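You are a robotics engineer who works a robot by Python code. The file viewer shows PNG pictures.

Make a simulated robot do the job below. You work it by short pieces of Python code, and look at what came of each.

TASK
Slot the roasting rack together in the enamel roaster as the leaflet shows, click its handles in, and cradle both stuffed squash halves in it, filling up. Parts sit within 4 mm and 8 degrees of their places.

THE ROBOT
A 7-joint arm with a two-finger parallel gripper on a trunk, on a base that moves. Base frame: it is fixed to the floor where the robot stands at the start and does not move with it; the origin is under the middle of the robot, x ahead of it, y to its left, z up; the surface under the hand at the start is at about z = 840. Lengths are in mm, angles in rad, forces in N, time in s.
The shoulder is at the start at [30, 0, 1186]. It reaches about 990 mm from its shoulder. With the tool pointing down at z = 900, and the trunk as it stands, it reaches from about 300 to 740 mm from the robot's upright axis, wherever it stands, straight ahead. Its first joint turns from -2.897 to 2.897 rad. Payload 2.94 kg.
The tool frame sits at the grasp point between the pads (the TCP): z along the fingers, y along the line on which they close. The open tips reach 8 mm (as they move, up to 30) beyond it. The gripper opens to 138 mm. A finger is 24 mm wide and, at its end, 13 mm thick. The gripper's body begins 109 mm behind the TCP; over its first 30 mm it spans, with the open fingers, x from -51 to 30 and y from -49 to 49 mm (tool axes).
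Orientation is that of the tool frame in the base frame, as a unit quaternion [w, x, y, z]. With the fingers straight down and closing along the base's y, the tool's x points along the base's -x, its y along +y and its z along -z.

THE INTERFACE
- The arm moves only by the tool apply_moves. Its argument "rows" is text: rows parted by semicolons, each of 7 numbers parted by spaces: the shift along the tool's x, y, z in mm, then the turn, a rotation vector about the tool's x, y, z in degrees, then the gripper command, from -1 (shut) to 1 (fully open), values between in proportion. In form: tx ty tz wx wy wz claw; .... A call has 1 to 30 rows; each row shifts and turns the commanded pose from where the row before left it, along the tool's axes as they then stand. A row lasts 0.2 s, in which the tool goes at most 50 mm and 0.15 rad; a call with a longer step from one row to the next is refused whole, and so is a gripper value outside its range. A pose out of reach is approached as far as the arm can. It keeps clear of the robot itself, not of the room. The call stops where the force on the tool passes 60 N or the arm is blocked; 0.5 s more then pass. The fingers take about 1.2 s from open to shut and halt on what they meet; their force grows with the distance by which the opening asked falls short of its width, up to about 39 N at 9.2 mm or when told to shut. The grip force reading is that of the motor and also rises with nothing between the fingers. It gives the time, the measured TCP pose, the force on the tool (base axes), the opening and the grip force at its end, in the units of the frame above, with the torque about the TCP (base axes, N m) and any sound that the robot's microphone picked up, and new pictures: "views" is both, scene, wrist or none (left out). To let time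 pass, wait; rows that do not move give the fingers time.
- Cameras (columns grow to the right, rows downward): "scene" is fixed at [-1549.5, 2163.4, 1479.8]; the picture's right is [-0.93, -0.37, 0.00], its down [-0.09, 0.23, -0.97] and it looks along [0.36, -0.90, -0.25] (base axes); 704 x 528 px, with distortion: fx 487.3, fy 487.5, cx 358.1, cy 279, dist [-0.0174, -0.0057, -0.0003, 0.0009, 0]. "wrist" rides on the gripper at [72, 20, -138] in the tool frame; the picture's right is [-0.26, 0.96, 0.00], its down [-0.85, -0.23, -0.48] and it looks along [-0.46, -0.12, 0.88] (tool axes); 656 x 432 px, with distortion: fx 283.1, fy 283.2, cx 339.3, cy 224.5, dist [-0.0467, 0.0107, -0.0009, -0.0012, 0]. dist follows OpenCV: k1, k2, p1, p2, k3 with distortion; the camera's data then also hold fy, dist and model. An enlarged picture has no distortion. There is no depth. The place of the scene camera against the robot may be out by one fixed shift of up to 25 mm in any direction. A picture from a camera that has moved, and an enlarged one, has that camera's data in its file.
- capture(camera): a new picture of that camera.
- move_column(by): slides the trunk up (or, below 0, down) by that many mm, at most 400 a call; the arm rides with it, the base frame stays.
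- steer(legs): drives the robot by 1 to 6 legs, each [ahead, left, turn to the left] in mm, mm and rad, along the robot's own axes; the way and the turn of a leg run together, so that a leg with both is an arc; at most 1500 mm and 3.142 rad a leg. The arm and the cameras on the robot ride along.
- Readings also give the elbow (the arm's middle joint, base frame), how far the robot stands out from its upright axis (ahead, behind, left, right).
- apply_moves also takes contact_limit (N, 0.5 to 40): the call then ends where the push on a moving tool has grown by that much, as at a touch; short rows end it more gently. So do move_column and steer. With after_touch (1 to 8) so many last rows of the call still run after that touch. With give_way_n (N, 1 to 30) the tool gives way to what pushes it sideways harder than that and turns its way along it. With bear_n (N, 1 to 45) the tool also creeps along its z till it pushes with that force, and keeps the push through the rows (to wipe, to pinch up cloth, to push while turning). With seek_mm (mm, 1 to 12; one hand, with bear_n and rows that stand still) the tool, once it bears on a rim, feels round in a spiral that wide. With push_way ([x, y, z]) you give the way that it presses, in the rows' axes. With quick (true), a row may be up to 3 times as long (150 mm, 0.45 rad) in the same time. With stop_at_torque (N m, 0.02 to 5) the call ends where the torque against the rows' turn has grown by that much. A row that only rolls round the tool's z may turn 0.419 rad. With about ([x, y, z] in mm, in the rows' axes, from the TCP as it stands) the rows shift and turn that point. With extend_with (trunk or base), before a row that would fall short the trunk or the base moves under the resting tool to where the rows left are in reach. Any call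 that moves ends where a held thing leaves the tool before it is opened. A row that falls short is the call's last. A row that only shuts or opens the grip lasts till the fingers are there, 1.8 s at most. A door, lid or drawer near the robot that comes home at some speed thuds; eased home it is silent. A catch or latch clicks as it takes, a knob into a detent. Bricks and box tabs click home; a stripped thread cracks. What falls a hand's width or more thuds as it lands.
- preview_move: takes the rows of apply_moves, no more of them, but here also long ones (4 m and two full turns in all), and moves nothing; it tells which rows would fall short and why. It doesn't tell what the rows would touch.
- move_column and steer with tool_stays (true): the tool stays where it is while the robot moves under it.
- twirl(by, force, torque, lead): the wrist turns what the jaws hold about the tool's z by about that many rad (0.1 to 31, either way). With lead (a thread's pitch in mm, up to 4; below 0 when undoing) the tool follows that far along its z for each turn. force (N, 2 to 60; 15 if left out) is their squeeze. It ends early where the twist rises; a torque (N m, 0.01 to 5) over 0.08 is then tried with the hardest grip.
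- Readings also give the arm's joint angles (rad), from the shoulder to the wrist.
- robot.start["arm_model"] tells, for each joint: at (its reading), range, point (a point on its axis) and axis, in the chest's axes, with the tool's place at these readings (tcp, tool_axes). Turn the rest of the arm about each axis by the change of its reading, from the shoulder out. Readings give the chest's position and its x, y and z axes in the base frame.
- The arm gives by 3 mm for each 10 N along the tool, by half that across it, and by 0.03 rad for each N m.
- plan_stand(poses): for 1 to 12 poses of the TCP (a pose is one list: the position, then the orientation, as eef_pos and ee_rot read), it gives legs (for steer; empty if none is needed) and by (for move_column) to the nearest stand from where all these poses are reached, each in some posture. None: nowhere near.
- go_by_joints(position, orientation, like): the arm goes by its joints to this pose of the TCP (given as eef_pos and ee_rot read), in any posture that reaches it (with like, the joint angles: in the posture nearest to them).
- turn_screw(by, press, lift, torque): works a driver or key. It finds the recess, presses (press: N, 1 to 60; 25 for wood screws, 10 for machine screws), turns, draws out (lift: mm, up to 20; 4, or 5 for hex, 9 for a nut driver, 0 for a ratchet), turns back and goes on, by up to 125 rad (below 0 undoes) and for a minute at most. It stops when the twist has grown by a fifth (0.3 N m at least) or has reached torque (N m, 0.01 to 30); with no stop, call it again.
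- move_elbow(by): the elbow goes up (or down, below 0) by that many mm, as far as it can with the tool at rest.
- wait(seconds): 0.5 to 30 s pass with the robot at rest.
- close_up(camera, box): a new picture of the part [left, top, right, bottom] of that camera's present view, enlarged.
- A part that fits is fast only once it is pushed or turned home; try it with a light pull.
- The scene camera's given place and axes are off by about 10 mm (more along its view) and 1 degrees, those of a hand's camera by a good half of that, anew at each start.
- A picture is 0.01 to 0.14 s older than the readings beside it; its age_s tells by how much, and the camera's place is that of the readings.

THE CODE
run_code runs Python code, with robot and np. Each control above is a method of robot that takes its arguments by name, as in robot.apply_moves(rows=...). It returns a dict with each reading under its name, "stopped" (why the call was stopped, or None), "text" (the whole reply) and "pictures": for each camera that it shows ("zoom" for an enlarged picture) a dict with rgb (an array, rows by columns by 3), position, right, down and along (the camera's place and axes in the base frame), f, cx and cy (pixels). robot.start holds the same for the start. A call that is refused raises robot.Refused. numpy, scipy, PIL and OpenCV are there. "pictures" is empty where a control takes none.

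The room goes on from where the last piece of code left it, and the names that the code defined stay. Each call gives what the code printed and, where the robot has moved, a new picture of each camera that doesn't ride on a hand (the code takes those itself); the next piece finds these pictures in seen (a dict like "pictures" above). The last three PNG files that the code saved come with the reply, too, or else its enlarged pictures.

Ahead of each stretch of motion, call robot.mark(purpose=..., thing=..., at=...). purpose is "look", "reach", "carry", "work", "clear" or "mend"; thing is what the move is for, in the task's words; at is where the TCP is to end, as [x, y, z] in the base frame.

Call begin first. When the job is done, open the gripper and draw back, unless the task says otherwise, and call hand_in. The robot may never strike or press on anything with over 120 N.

Request:
begin()

```text
The code runs in /workdir/runs/start0.
time: 0.0
eef_pos: [373.7, 243.9, 1130.5]
ee_rot: [0.0, 0.0, 1.0, 0.0]
contact_force: [-1.3, 0.2, 0.0]
moment: [0.0, -0.02, -0.01]
grip_width: 138.1
gripper_force: 0.0
joint angles: [-0.03, 0.215, 0.667, 1.876, -0.148, 1.101, 0.754]
elbow: [131.4, 24.6, 1532.8]
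trunk travel left (down, up): [-406.0, 48.0]
robot x, y, heading: [0.7, 0.9, 0.0]
stands out: [425.0, 283.0, 337.0, 283.0]
chest position: [-0.0, 1.5, 1185.7]
chest axes: [[1.0, 0.0, 0.0], [0.0, 1.0, 0.0], [0.0, 0.0, 1.0]]
at 0 s; pictures: scene
```

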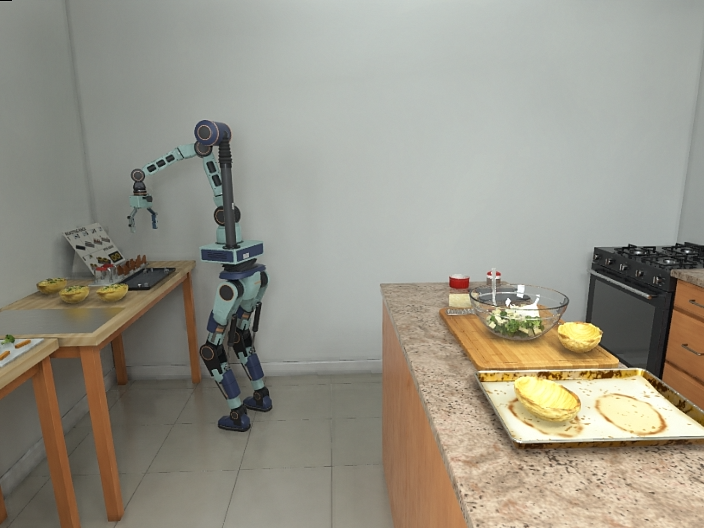

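```python
from PIL import Image
import cv2
print(robot.start.keys())
print(robot.start['arm_model'])
r=robot.close_up(camera='scene',box=[20,205,200,340])
Image.fromarray(r['pictures']['zoom']['rgb']).save('a.png')
r=robot.capture(camera='wrist')
p=r['pictures']['wrist']
print({k:v for k,v in p.items() if k!='rgb'})
Image.fromarray(p['rgb']).resize((1312,864),Image.LANCZOS).save('b.png')
```

```text
dict_keys(['stopped', 'text', 'time', 'eef_pos', 'ee_rot', 'contact_force', 'moment', 'grip_width', 'gripper_force', 'joint angles', 'elbow', 'trunk travel left (down, up)', 'robot x, y, heading', 'stands out', 'chest position', 'chest axes', 'pictures', 'arm_model'])
{'at': [-0.02985, 0.21433, 0.66706, 1.87588, -0.14818, 1.10043, 0.75346], 'range': [[-2.86234, 2.86234], [-1.46608, 2.05949], [-2.56563, 2.56563], [0.03491, 2.56563], [-2.86234, 2.86234], [-2.00713, 2.00713], [-3.00197, 3.00197]], 'point': [[30.0, 0.0, -140.0], [30.0, 0.0, 0.0], [53.0, 0.7, 105.5], [132.1, 24.2, 346.1], [219.6, 99.3, 325.5], [374.4, 244.5, 217.7], [374.4, 244.5, 147.7]], 'axis': [[0.0, 0.0, -1.0], [-0.0299, 0.9996, 0.0], [0.2126, 0.0064, 0.9771], [-0.6277, 0.7672, 0.1316], [0.6504, 0.6098, -0.4529], [-0.684, 0.7295, 0.0], [0.0002, 0.0001, -1.0]], 'slides': [False, False, False, False, False, False, False], 'tcp': [374.5, 244.5, -54.3], 'tool_axes': [[-1.0, 0.0002, -0.0002], [0.0002, 1.0, 0.0001], [0.0002, 0.0001, -1.0]]}
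{'position': array([ 301.6,  263.7, 1268.9]), 'right': array([2.614e-01, 9.652e-01, 4.000e-04]), 'down': array([ 0.8478, -0.2297,  0.4778]), 'along': array([ 0.4613, -0.1245, -0.8784]), 'f': 283.1, 'cx': 339.3, 'cy': 224.5, 'fy': 283.2, 'dist': array([-0.0467,  0.0107, -0.0009, -0.0012,  0.    ]), 'model': 'radial', 'age_s': 0.033}
at 0 s; pictures: a.png, b.png
```

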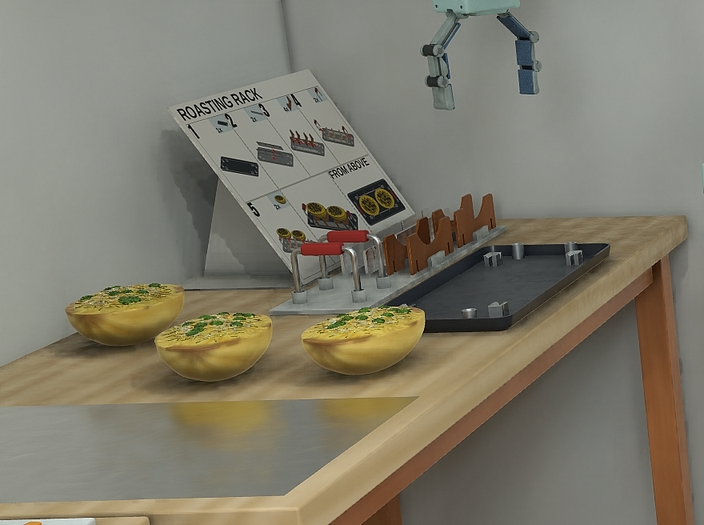

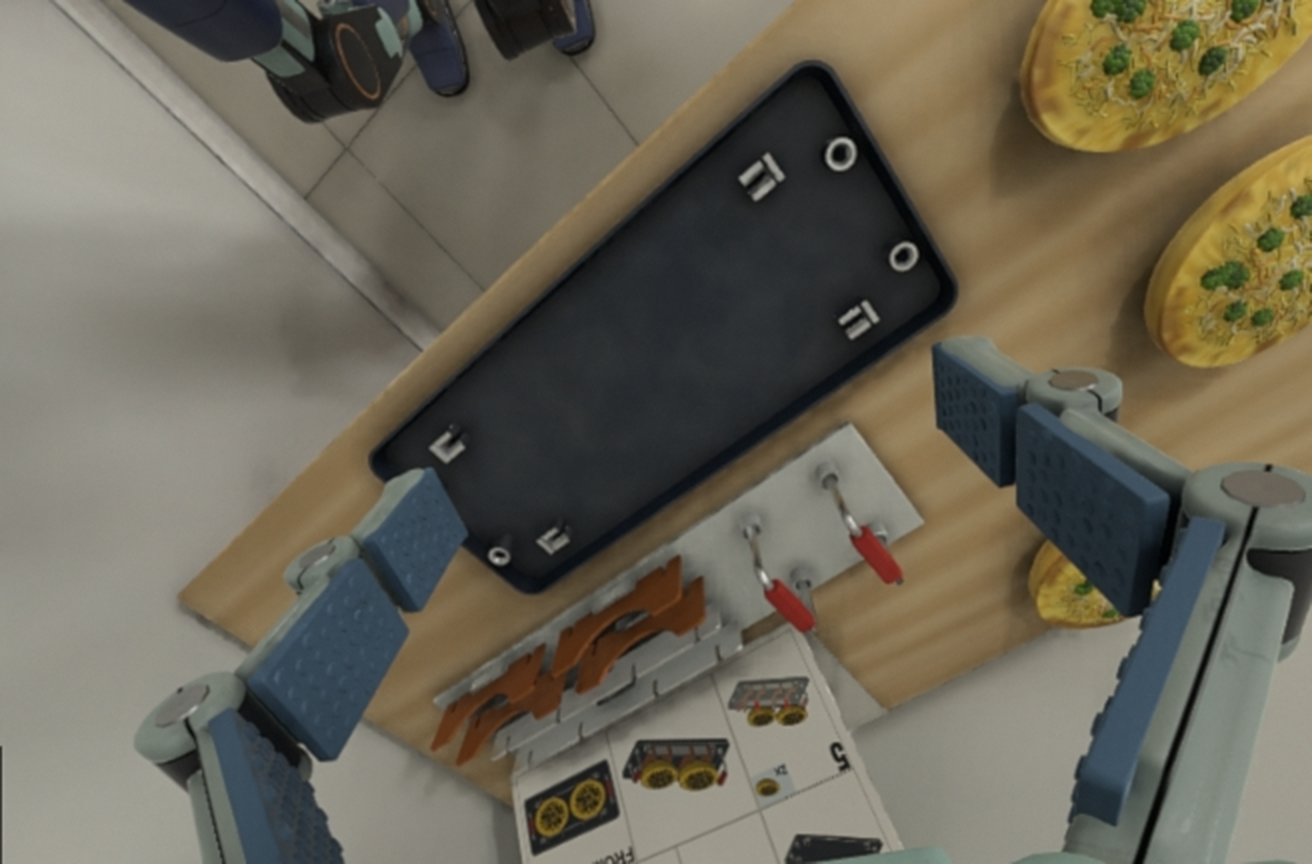

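```python
def zoom(cam,box,name,rot=0,scale=1):
    r=robot.close_up(camera=cam,box=box)
    p=r['pictures']['zoom']
    im=Image.fromarray(p['rgb'])
    if scale!=1: im=im.resize((int(im.width*scale),int(im.height*scale)),Image.LANCZOS)
    if rot: im=im.rotate(rot,expand=True)
    im.save(name)
    return p
z1=zoom('scene',[58,218,138,278],'a.png',scale=1.6)
print({k:v for k,v in z1.items() if k!='rgb'},z1['rgb'].shape)
z2=zoom('wrist',[245,305,445,432],'b.png',rot=180,scale=2)
z3=zoom('wrist',[205,250,385,390],'c.png',rot=180,scale=2)
print({k:v for k,v in z3.items() if k!='rgb'},z3['rgb'].shape)
```

```text
{'position': array([-1549.5,  2163.4,  1479.8]), 'right': array([-0.9295, -0.3688,  0.    ]), 'down': array([-0.091 ,  0.2295, -0.969 ]), 'along': array([ 0.3574, -0.9007, -0.2469]), 'f': 4193.6, 'cx': 2607.6, 'cy': 531.0, 'age_s': 0.04} (525, 704, 3)
{'position': array([ 301.6,  263.7, 1268.9]), 'right': array([2.614e-01, 9.652e-01, 4.000e-04]), 'down': array([ 0.8478, -0.2297,  0.4778]), 'along': array([ 0.4613, -0.1245, -0.8784]), 'f': 859.1, 'cx': 465.6, 'cy': -77.6, 'age_s': 0.033} (437, 656, 3)
at 0 s; pictures: a.png, b.png, c.png
```

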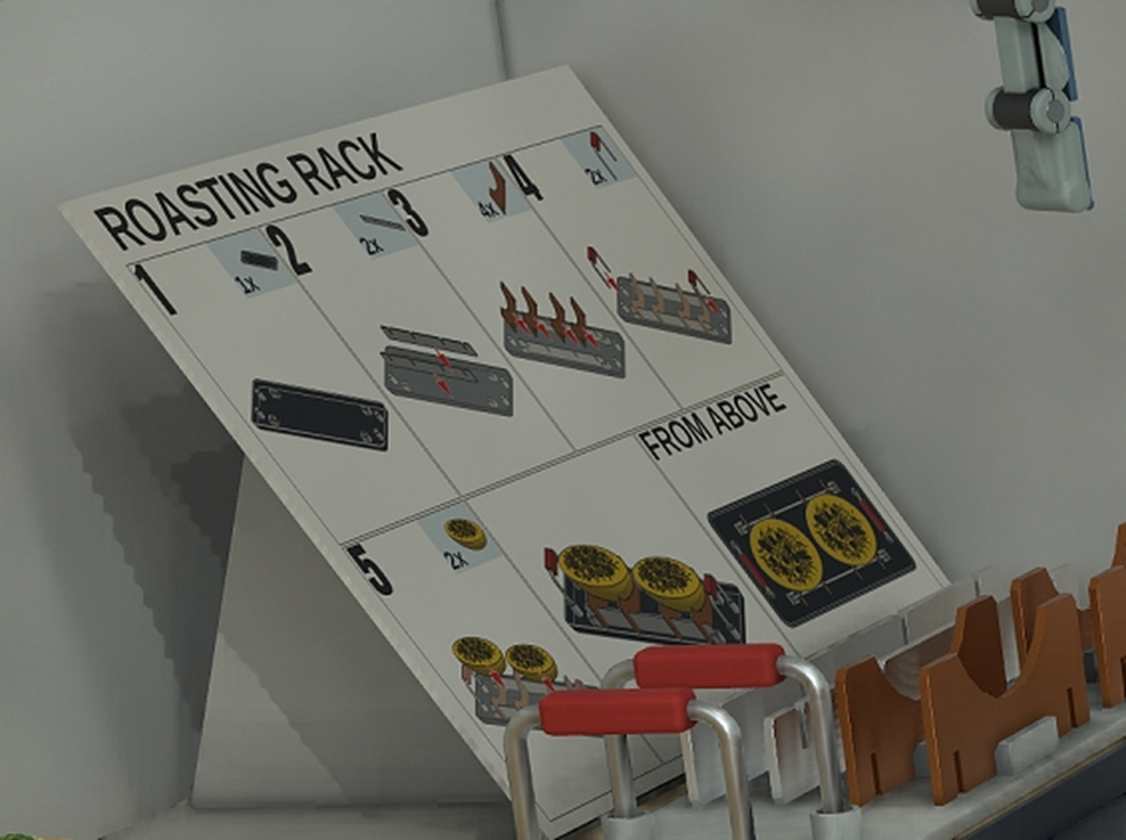

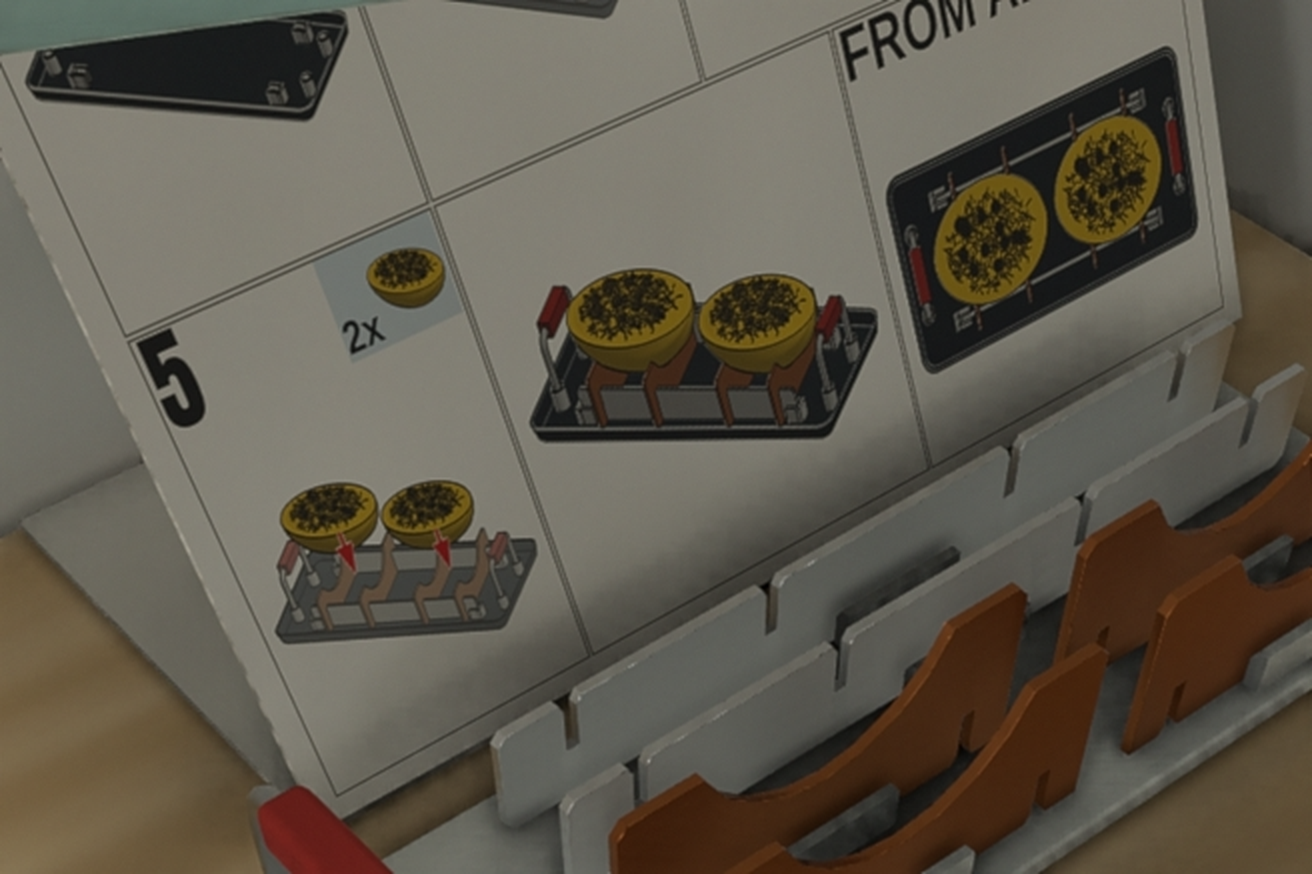

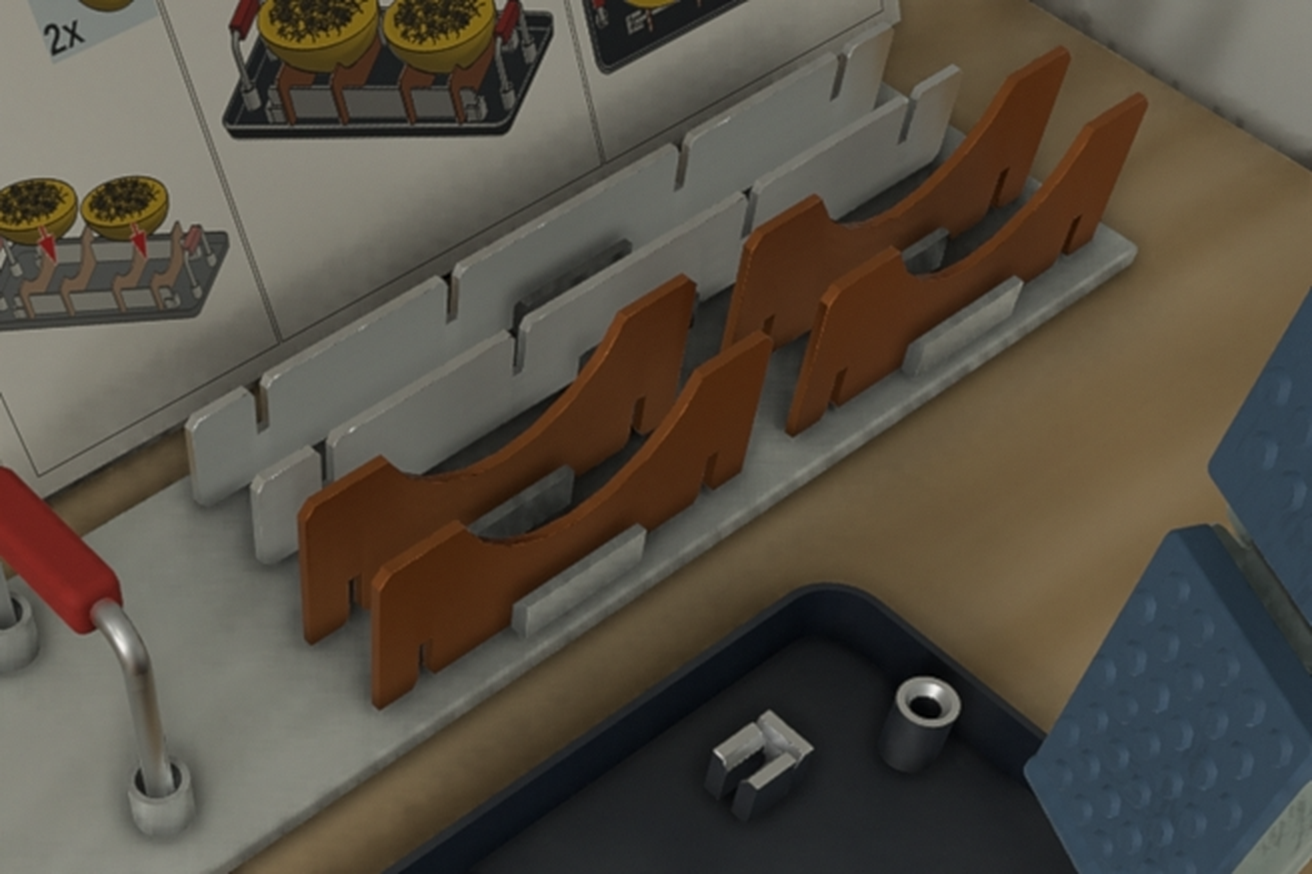

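```python
z4=zoom('scene',[30,258,140,318],'a.png',scale=1.8)
z5=zoom('wrist',[480,0,656,200],'b.png',rot=180,scale=2)
z6=zoom('scene',[0,300,100,400],'c.png',scale=1.5)
```

```text
at 0 s; pictures: a.png, b.png, c.png
```

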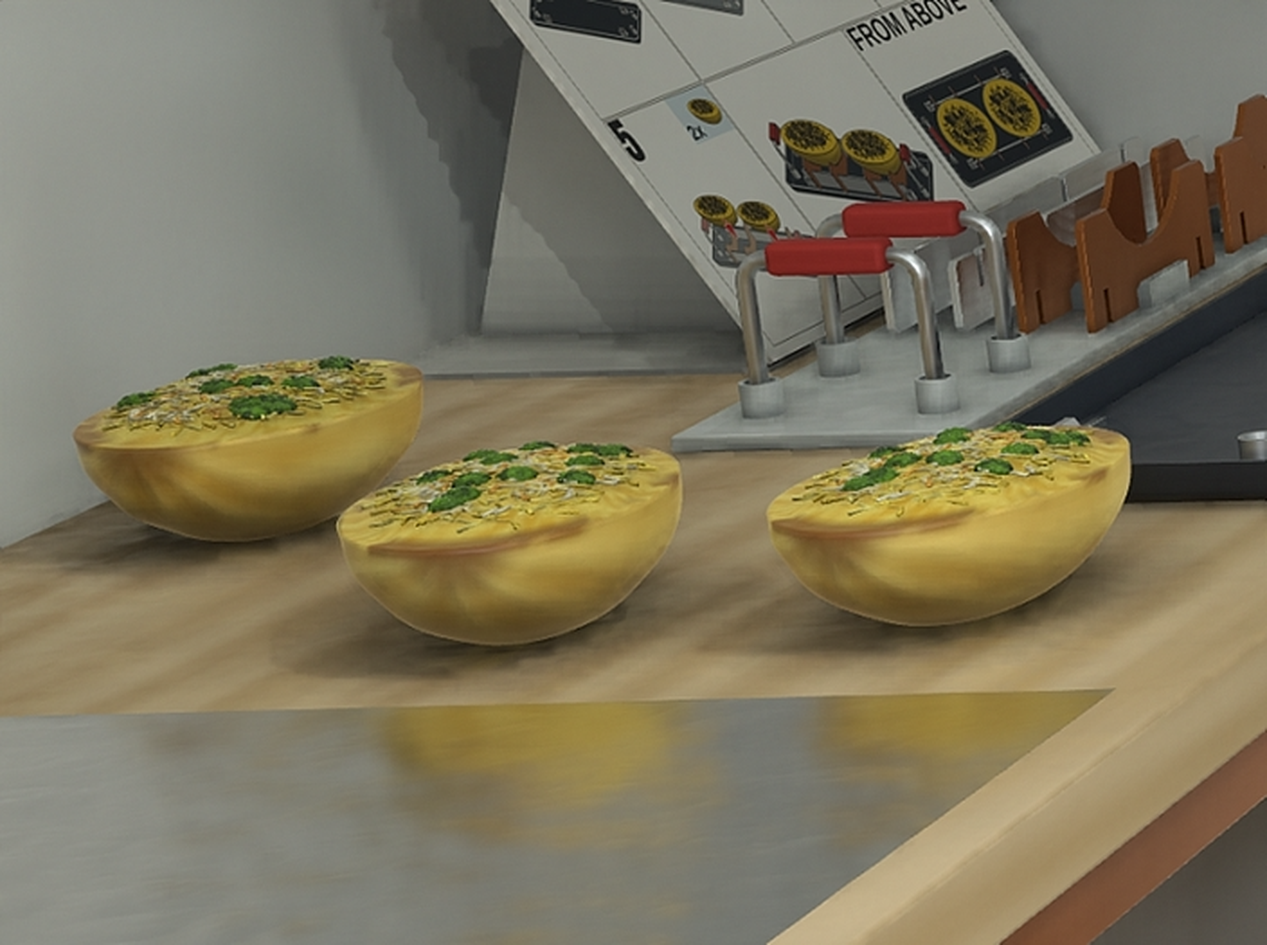

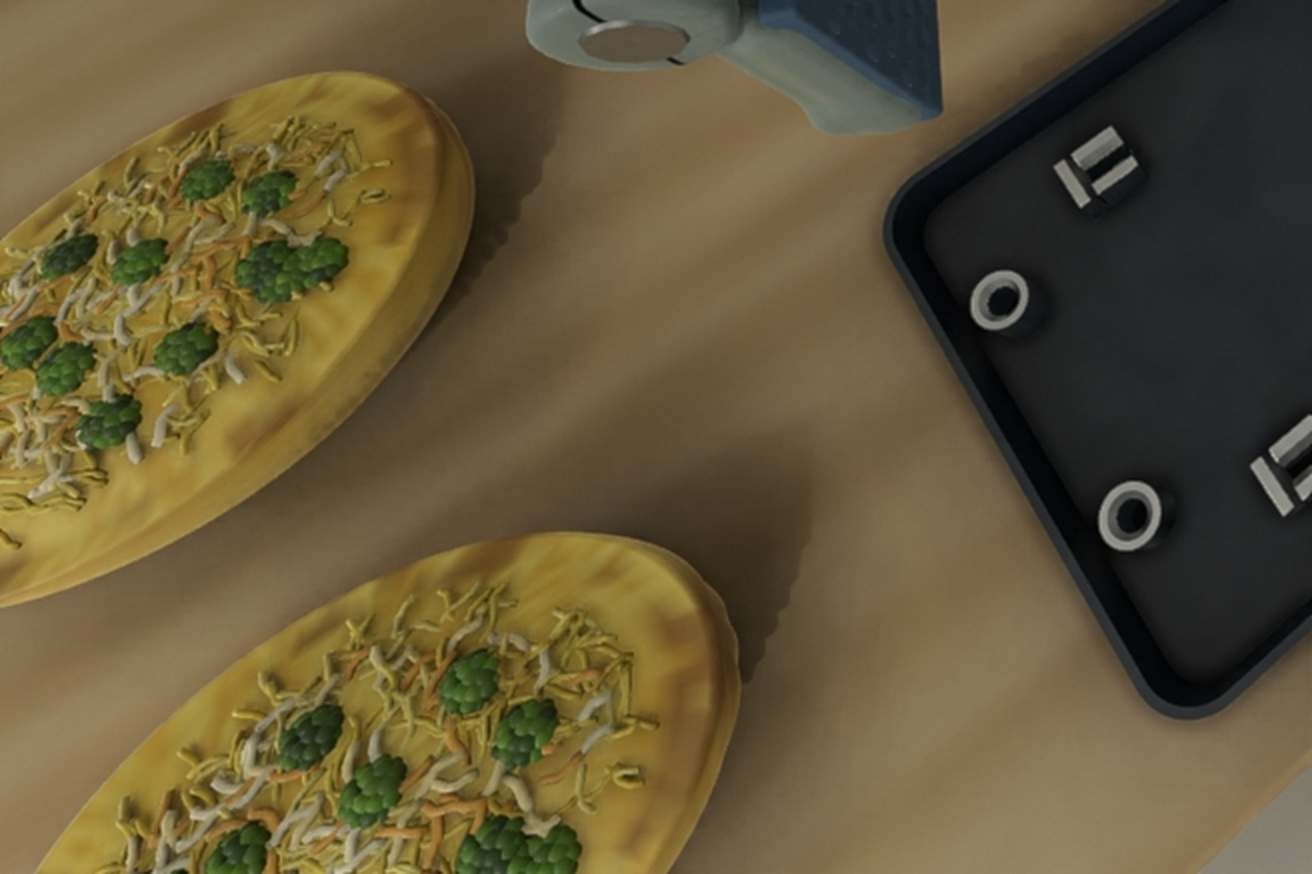

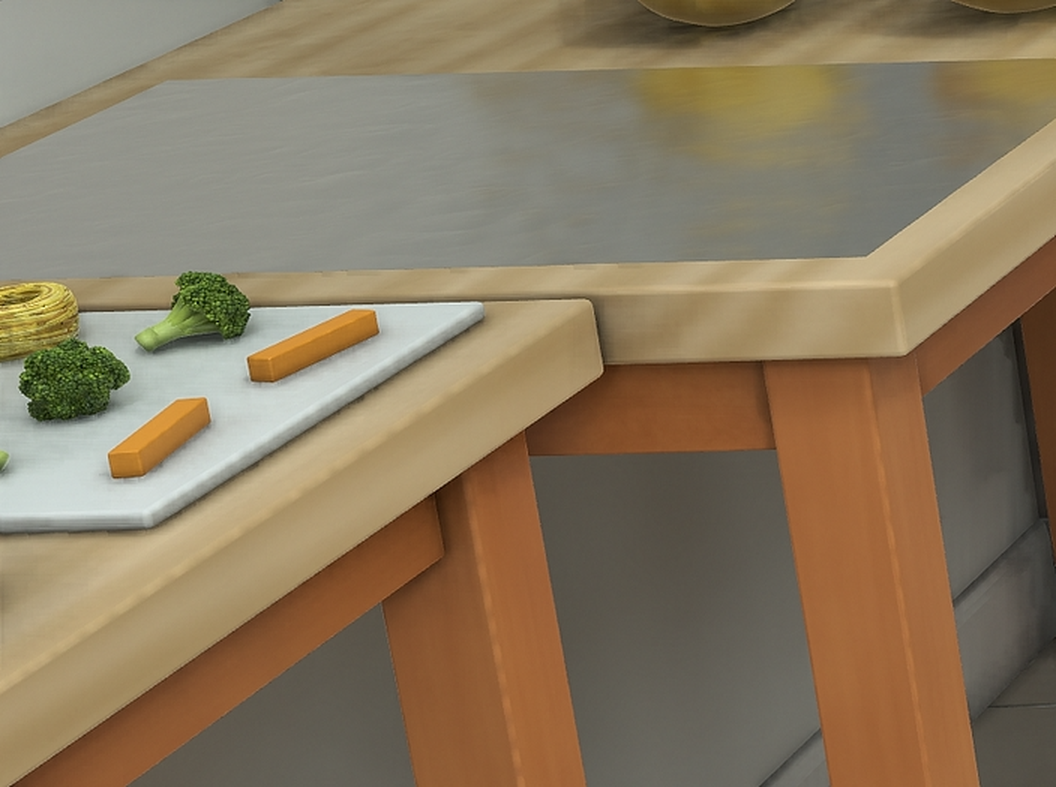

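```python
import time, pickle
from scipy.spatial.transform import Rotation as Rot
def q2R(q): return Rot.from_quat([q[1],q[2],q[3],q[0]]).as_matrix()
def R2q(R):
    q=Rot.from_matrix(R).as_quat(); return [q[3],q[0],q[1],q[2]]
def mosaic(box=(0,0,656,432),S=4,cam='wrist'):
    W,H=656,432
    tw,th=W/S,H/S
    x0,y0,x1,y1=box
    nx=max(1,int(np.ceil((x1-x0-6)/(tw-6)))); ny=max(1,int(np.ceil((y1-y0-6)/(th-6))))
    xs=np.linspace(x0,max(x0,x1-tw),nx); ys=np.linspace(y0,max(y0,y1-th),ny)
    f=283.1*S; cx=(339.3+25)*S; cy=(224.5+18)*S
    out=np.zeros((int((H+36)*S),int((W+50)*S),3),np.uint8)
    for y in ys:
        for x in xs:
            b=[int(x),int(y),min(W,int(x+tw)),min(H,int(y+th))]
            r=robot.close_up(camera=cam,box=b); p=r['pictures']['zoom']
            s=f/p['f']
            M=np.array([[s,0,cx-s*p['cx']],[0,s,cy-s*p['cy']]])
            w=cv2.warpAffine(p['rgb'],M,(out.shape[1],out.shape[0]),flags=cv2.INTER_CUBIC)
            m=cv2.warpAffine(np.full(p['rgb'].shape[:2],255,np.uint8),M,(out.shape[1],out.shape[0]),flags=cv2.INTER_NEAREST)
            m=cv2.erode(m,np.ones((5,5),np.uint8))>0
            out[m]=w[m]
    d=dict(rgb=out,f=f,cx=cx,cy=cy,position=np.array(p['position']),right=np.array(p['right']),down=np.array(p['down']),along=np.array(p['along']))
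    return d,r
t=time.time()
M0,r=mosaic()
print(time.time()-t, r.keys(), r['text'])
M0['tcp']=np.array(robot.start['eef_pos']); M0['R']=q2R(robot.start['ee_rot'])
def ray(p,u,v):
    d=p['right']*(u-p['cx'])/p['f']+p['down']*(v-p['cy'])/p['f']+p['along']
    return d/np.linalg.norm(d)
def onz(p,u,v,z):
    d=ray(p,u,v); return p['position']+d*(z-p['position'][2])/d[2]
def proj(p,X):
    D=np.asarray(X,float)-p['position']
    w=D@p['along']
    return np.stack([p['cx']+p['f']*(D@p['right'])/w,p['cy']+p['f']*(D@p['down'])/w],-1)
def ortho(p,z,xr,yr,res,name=None,grid=50):
    # picture: up = +x, left = +y
    xs=np.arange(xr[1],xr[0],-res); ys=np.arange(yr[1],yr[0],-res)
    X,Y=np.meshgrid(xs,ys,indexing='ij')
    uv=proj(p,np.stack([X,Y,np.full_like(X,z,dtype=float)],-1)).astype(np.float32)
    im=cv2.remap(p['rgb'],uv[...,0],uv[...,1],cv2.INTER_CUBIC)
    im=(255*(im/255.)**0.7).astype(np.uint8)
    if grid:
        ov=im.copy()
        for x in np.arange(np.ceil(xr[0]/grid)*grid,xr[1],grid):
            r_=int(round((xr[1]-x)/res)); cv2.line(ov,(0,r_),(im.shape[1],r_),(0,255,255),1); cv2.putText(im,str(int(x)),(2,r_-2),0,0.45,(255,255,0),1);cv2.putText(ov,str(int(x)),(2,r_-2),0,0.45,(255,255,0),1)
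        for y in np.arange(np.ceil(yr[0]/grid)*grid,yr[1],grid):
            c=int(round((yr[1]-y)/res)); cv2.line(ov,(c,0),(c,im.shape[0]),(0,255,255),1); cv2.putText(im,str(int(y)),(c+2,12),0,0.45,(255,255,0),1);cv2.putText(ov,str(int(y)),(c+2,12),0,0.45,(255,255,0),1)
        im=cv2.addWeighted(im,0.7,ov,0.3,0)
    if name: Image.fromarray(im).save(name)
    return im
ortho(M0,840,(150,950),(-250,850),0.8,'a.png');
```

```text
38.292312145233154 dict_keys(['stopped', 'text', '3.65 times; it has an f, cx and cy of its own', 'pictures']) 3.65 times; it has an f, cx and cy of its own
at 0 s; pictures: a.png
```

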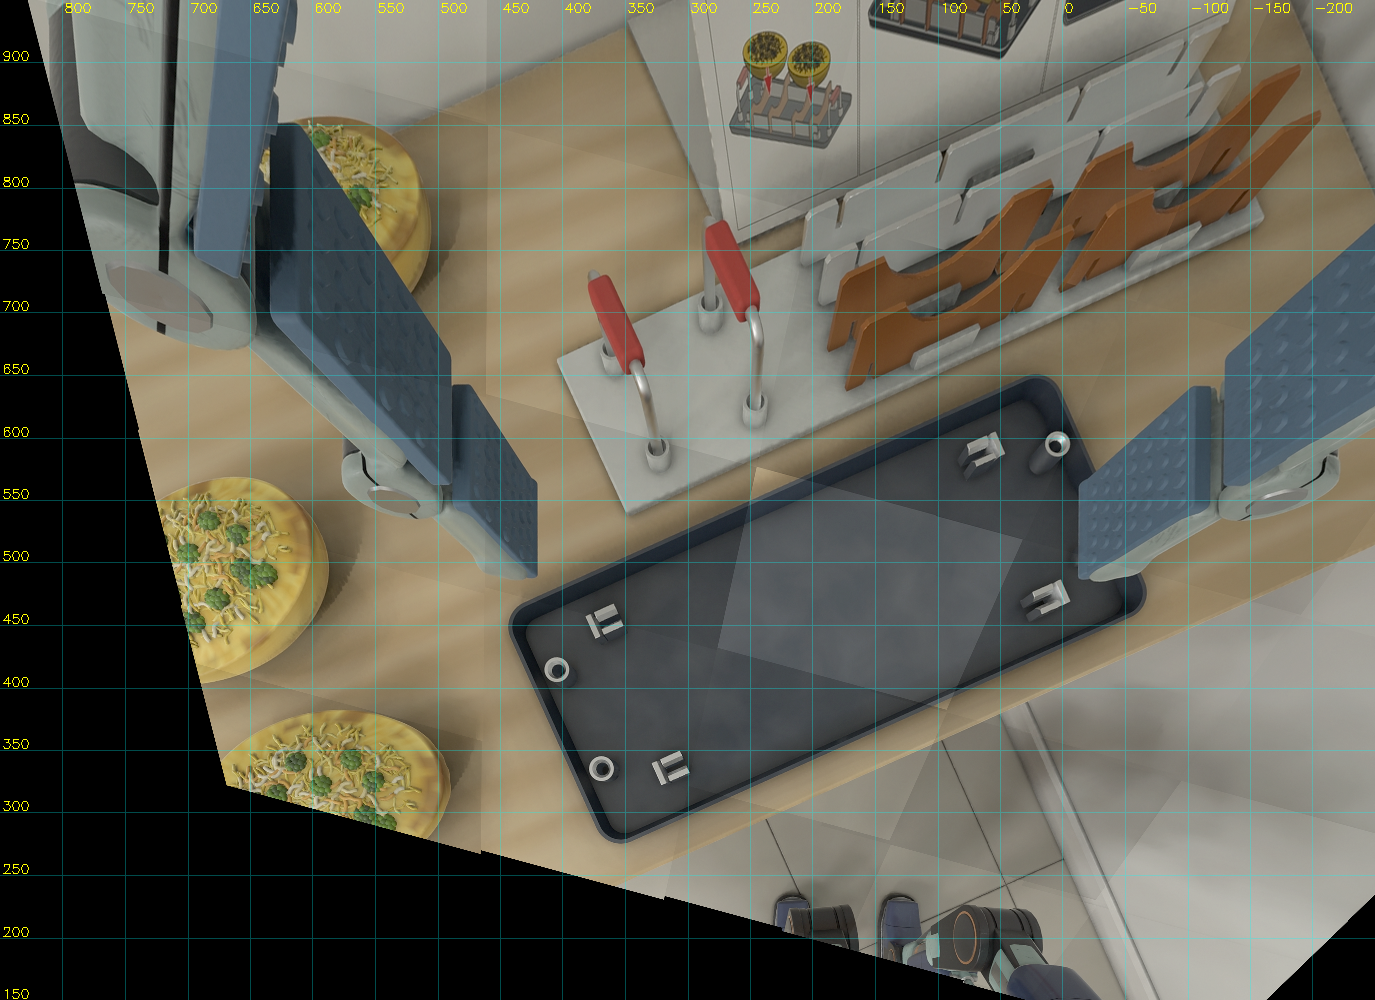

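```python
zg=zoom('scene',[105,160,205,235],'a.png',scale=1.6)
zl=zoom('wrist',[250,355,359,427],'b.png',rot=180,scale=2)
zs=zoom('scene',[90,240,180,300],'c.png',scale=1.9)
```

```text
at 0 s; pictures: a.png, b.png, c.png
```

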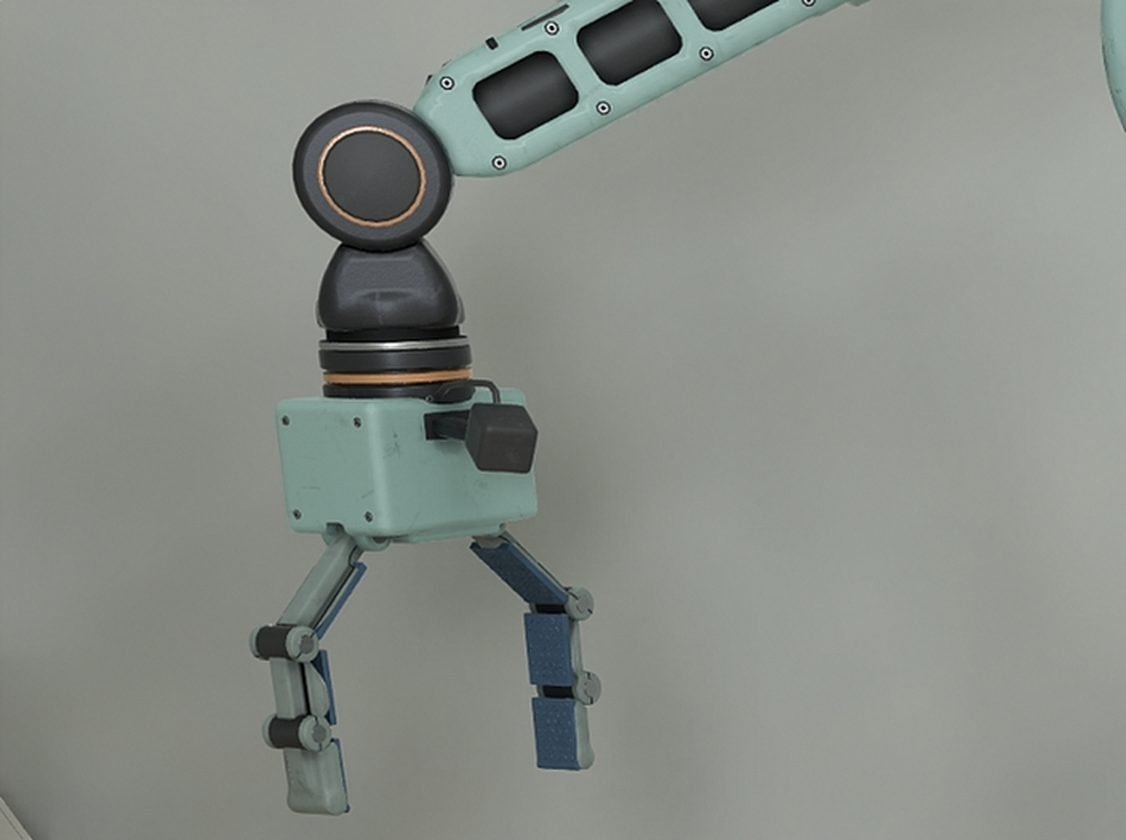

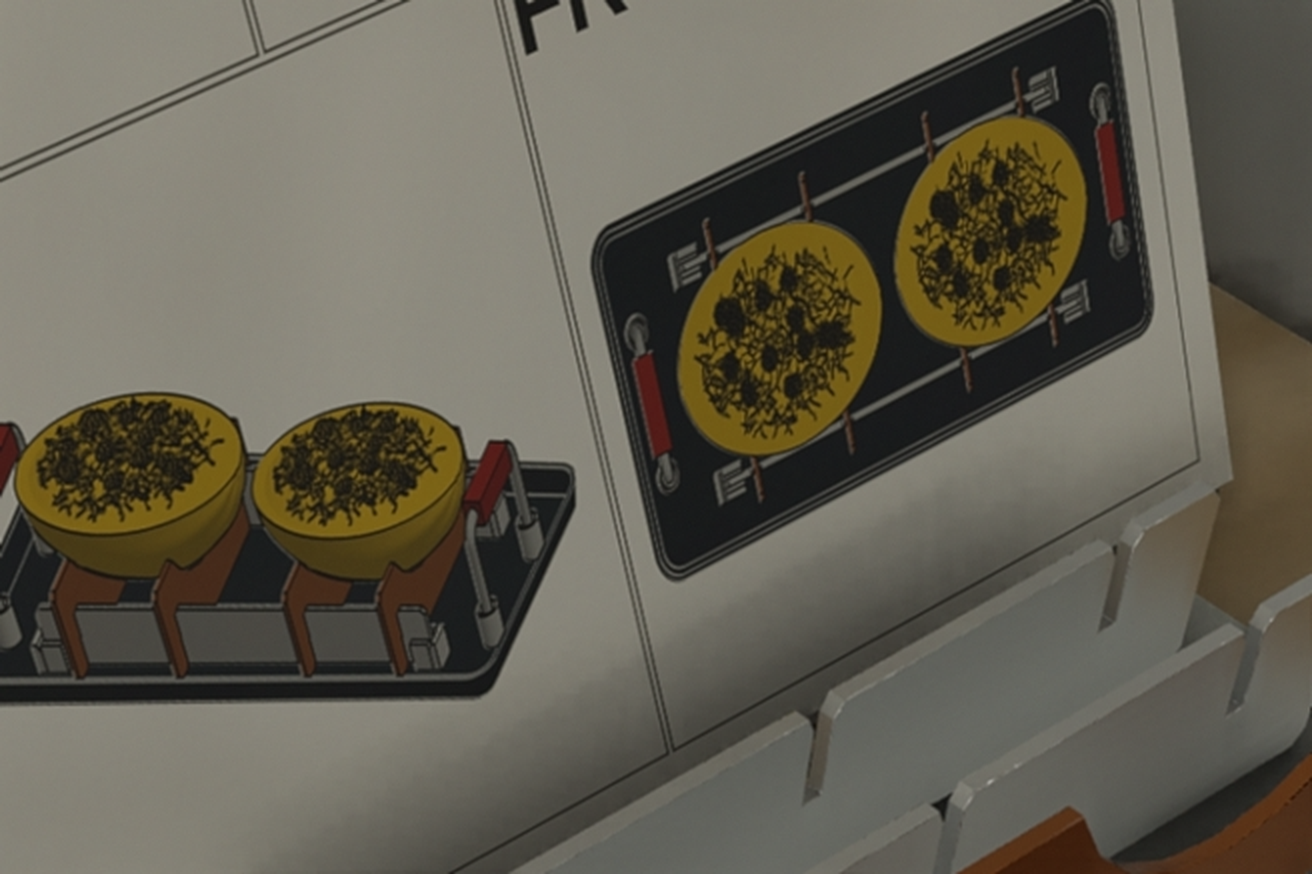

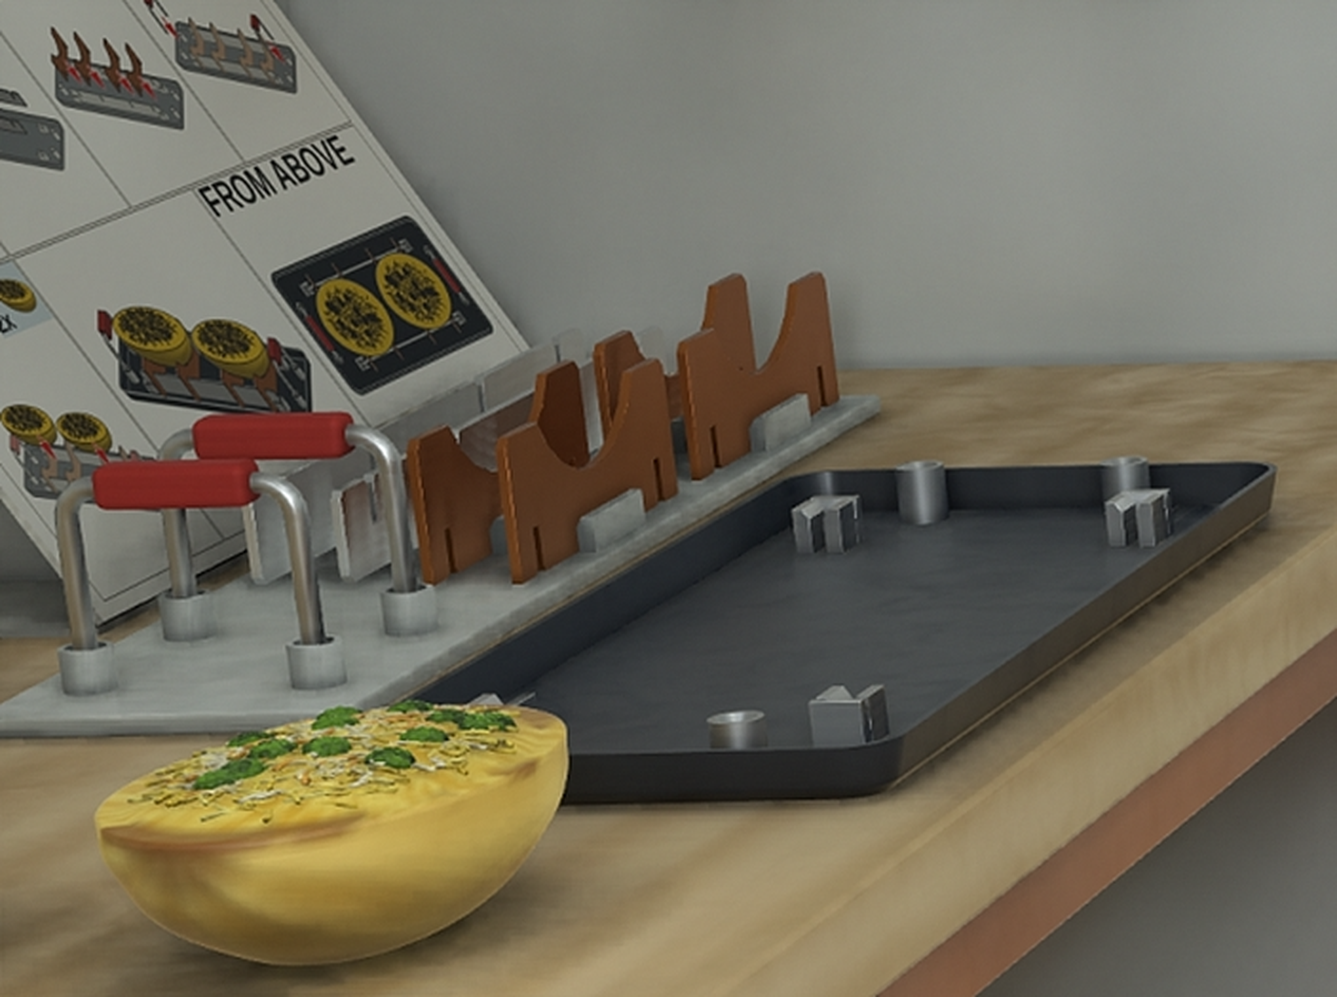

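```python
TH=np.radians(24.5)
A_=np.array([np.cos(TH),np.sin(TH),0]); B_=np.array([-np.sin(TH),np.cos(TH),0]); Z_=np.array([0,0,1.])
WM=np.stack([A_,B_,Z_],1)
def w2b(w): return np.asarray(w,float)@WM.T
def b2w(x): return np.asarray(x,float)@WM
def rect(p,axis,val,r1,r2,res,name=None,grid=10,gam=0.7,lab=None,marks=None,al=0.25):
    # axis 'z': vertical=a (r1), horizontal=b (r2, decreasing to right); axis 'a': vertical=z, horizontal=b ; axis 'b': vertical=z, horizontal=a (decreasing to right)
    vs=np.arange(r1[1],r1[0],-res); hs=np.arange(r2[1],r2[0],-res)
    V,Hh=np.meshgrid(vs,hs,indexing='ij'); C=np.full(V.shape,float(val))
    Wp={'z':(V,Hh,C),'a':(C,Hh,V),'b':(Hh,C,V)}[axis]
    uv=proj(p,w2b(np.stack(Wp,-1))).astype(np.float32)
    im=cv2.remap(p['rgb'],uv[...,0],uv[...,1],cv2.INTER_CUBIC)
    im=(255*(im/255.)**gam).astype(np.uint8)
    lab=lab or grid
    if grid:
        ov=im.copy()
        for x in np.arange(np.ceil(r1[0]/grid)*grid,r1[1],grid):
            r_=int(round((r1[1]-x)/res)); cv2.line(ov,(0,r_),(im.shape[1],r_),(0,255,255),1)
        for y in np.arange(np.ceil(r2[0]/grid)*grid,r2[1],grid):
            c=int(round((r2[1]-y)/res)); cv2.line(ov,(c,0),(c,im.shape[0]),(0,255,255),1)
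        im=cv2.addWeighted(im,1-al,ov,al,0)
        for x in np.arange(np.ceil(r1[0]/lab)*lab,r1[1],lab):
            r_=int(round((r1[1]-x)/res)); cv2.putText(im,str(int(x)),(2,r_+4),0,0.42,(255,255,0),1)
        for y in np.arange(np.ceil(r2[0]/lab)*lab,r2[1],lab):
            c=int(round((r2[1]-y)/res)); cv2.putText(im,str(int(y)),(c-14,12),0,0.42,(255,255,0),1)
    if marks is not None:
        for m in marks: cv2.drawMarker(im,(int(round((r2[1]-m[1])/res)),int(round((r1[1]-m[0])/res))),(255,0,255),cv2.MARKER_CROSS,11,1)
    if name: Image.fromarray(im).save(name)
    return im
rect(M0,'z',865,(350,620),(-280,260),0.4,'a.png',grid=20);
rect(M0,'z',847,(600,900),(-480,140),0.45,'b.png',grid=20);
print(b2w(M0['position']),b2w(M0['tcp']))
```

```text
[ 383.79892738  114.88530515 1268.9       ] [ 441.19620881   66.96868919 1130.5       ]
at 0 s; pictures: a.png, b.png
```

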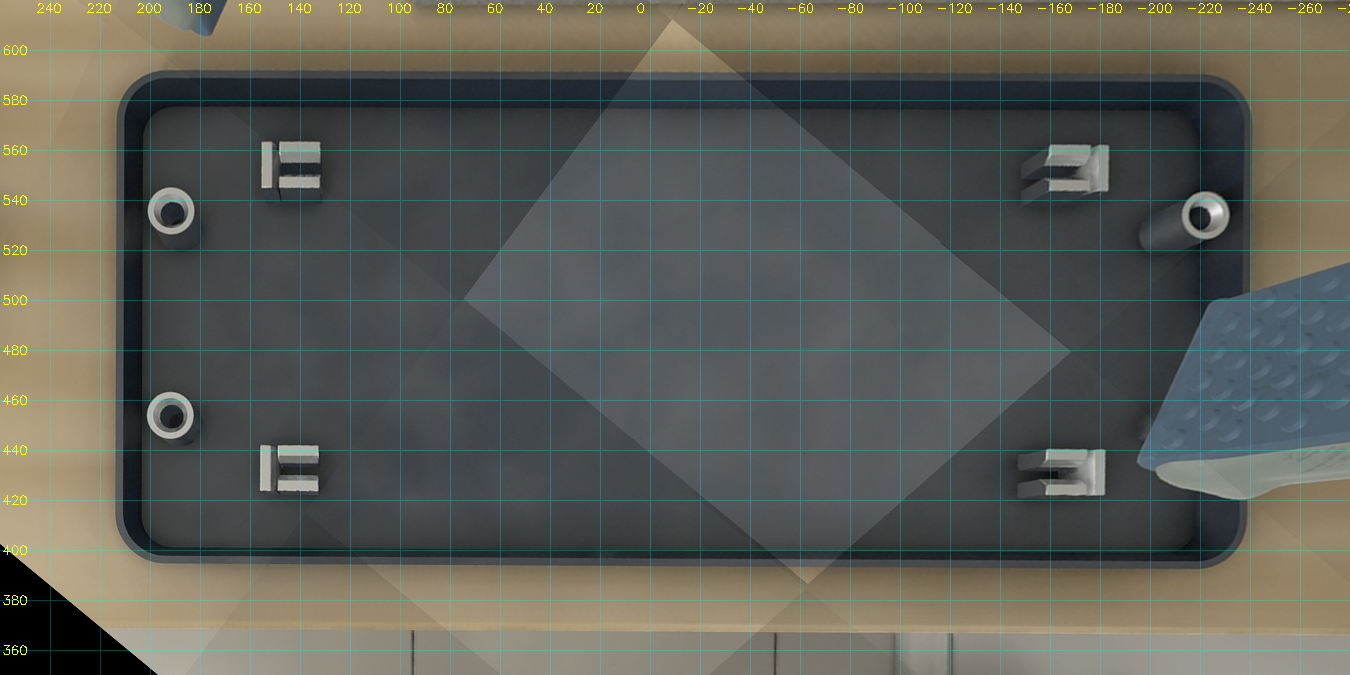

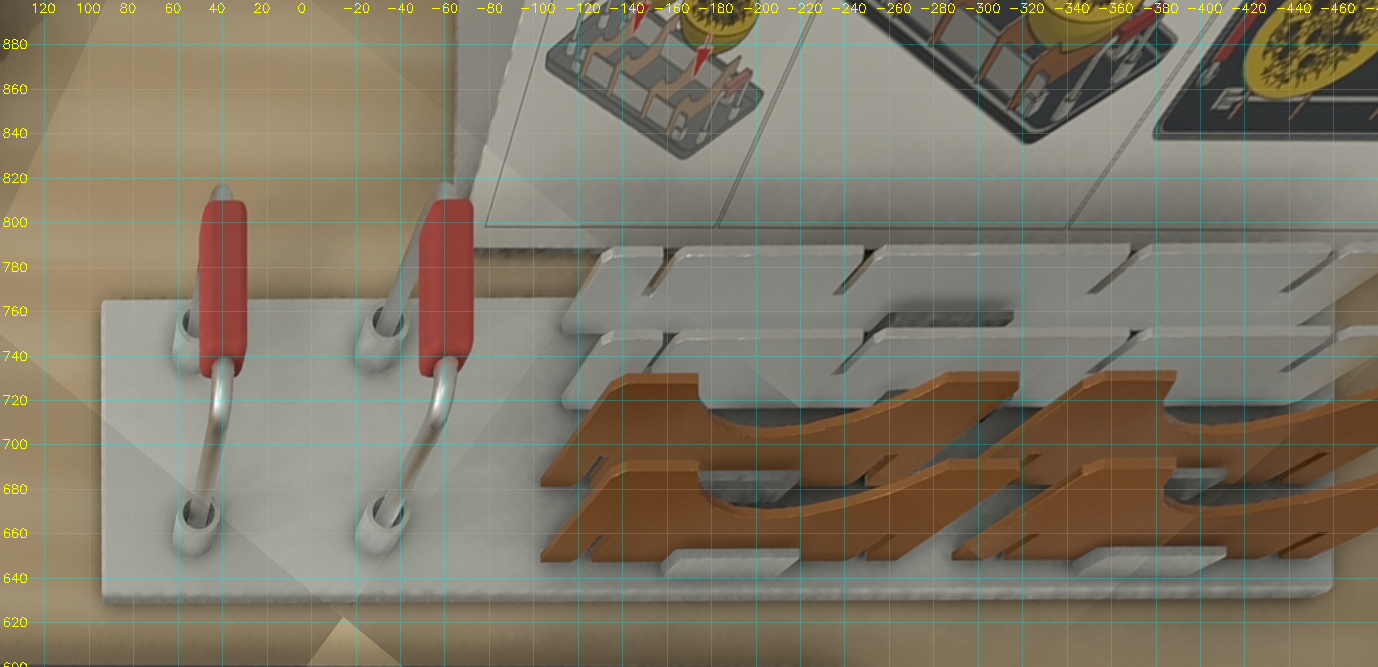

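```python
i1=rect(M0,'a',648,(830,940),(-480,-80),0.3,grid=10,lab=20)
i2=rect(M0,'a',716.5,(830,940),(-480,-80),0.3,grid=10,lab=20)
Image.fromarray(np.vstack([i1,i2])).save('a.png')
rect(M0,'b',-29,(830,950),(620,780),0.2,'b.png',grid=10,lab=20);
def Rtool(yaw):
    # tool down; yaw = direction of tool x in the work frame (deg): 180 = camera toward the robot; 90 = camera on left (+b)
    t=TH+np.radians(yaw); x=np.array([np.cos(t),np.sin(t),0]); z=np.array([0,0,-1.]); return np.stack([x,np.cross(z,x),z],1)
def pose(w,yaw): return [float(v) for v in list(w2b(w))+R2q(Rtool(yaw))]
for yaw in (90,270):
    ps=[pose([753,-277,900],yaw),pose([753,-277,1000],yaw),pose([684,-373,900],yaw),pose([432,-14,900],yaw),pose([553,-14,900],yaw),pose([493,190,940],180),pose([700,52,930],180)]
    print(robot.plan_stand(poses=ps)['text'])
    print(robot.plan_stand(poses=ps+[pose([680,370,900],90)])['text'])
```

```text
legs: [[225.0, -75.0, 0.0]]
by: 0.0
legs: [[225.0, 0.0, 0.0], [0.0, 0.0, 0.262]]
by: -200.0
legs: [[225.0, -75.0, 0.0]]
by: 0.0
legs: [[225.0, 0.0, 0.0], [0.0, 0.0, 0.262]]
by: -200.0
at 0 s; pictures: scene, a.png, b.png
```

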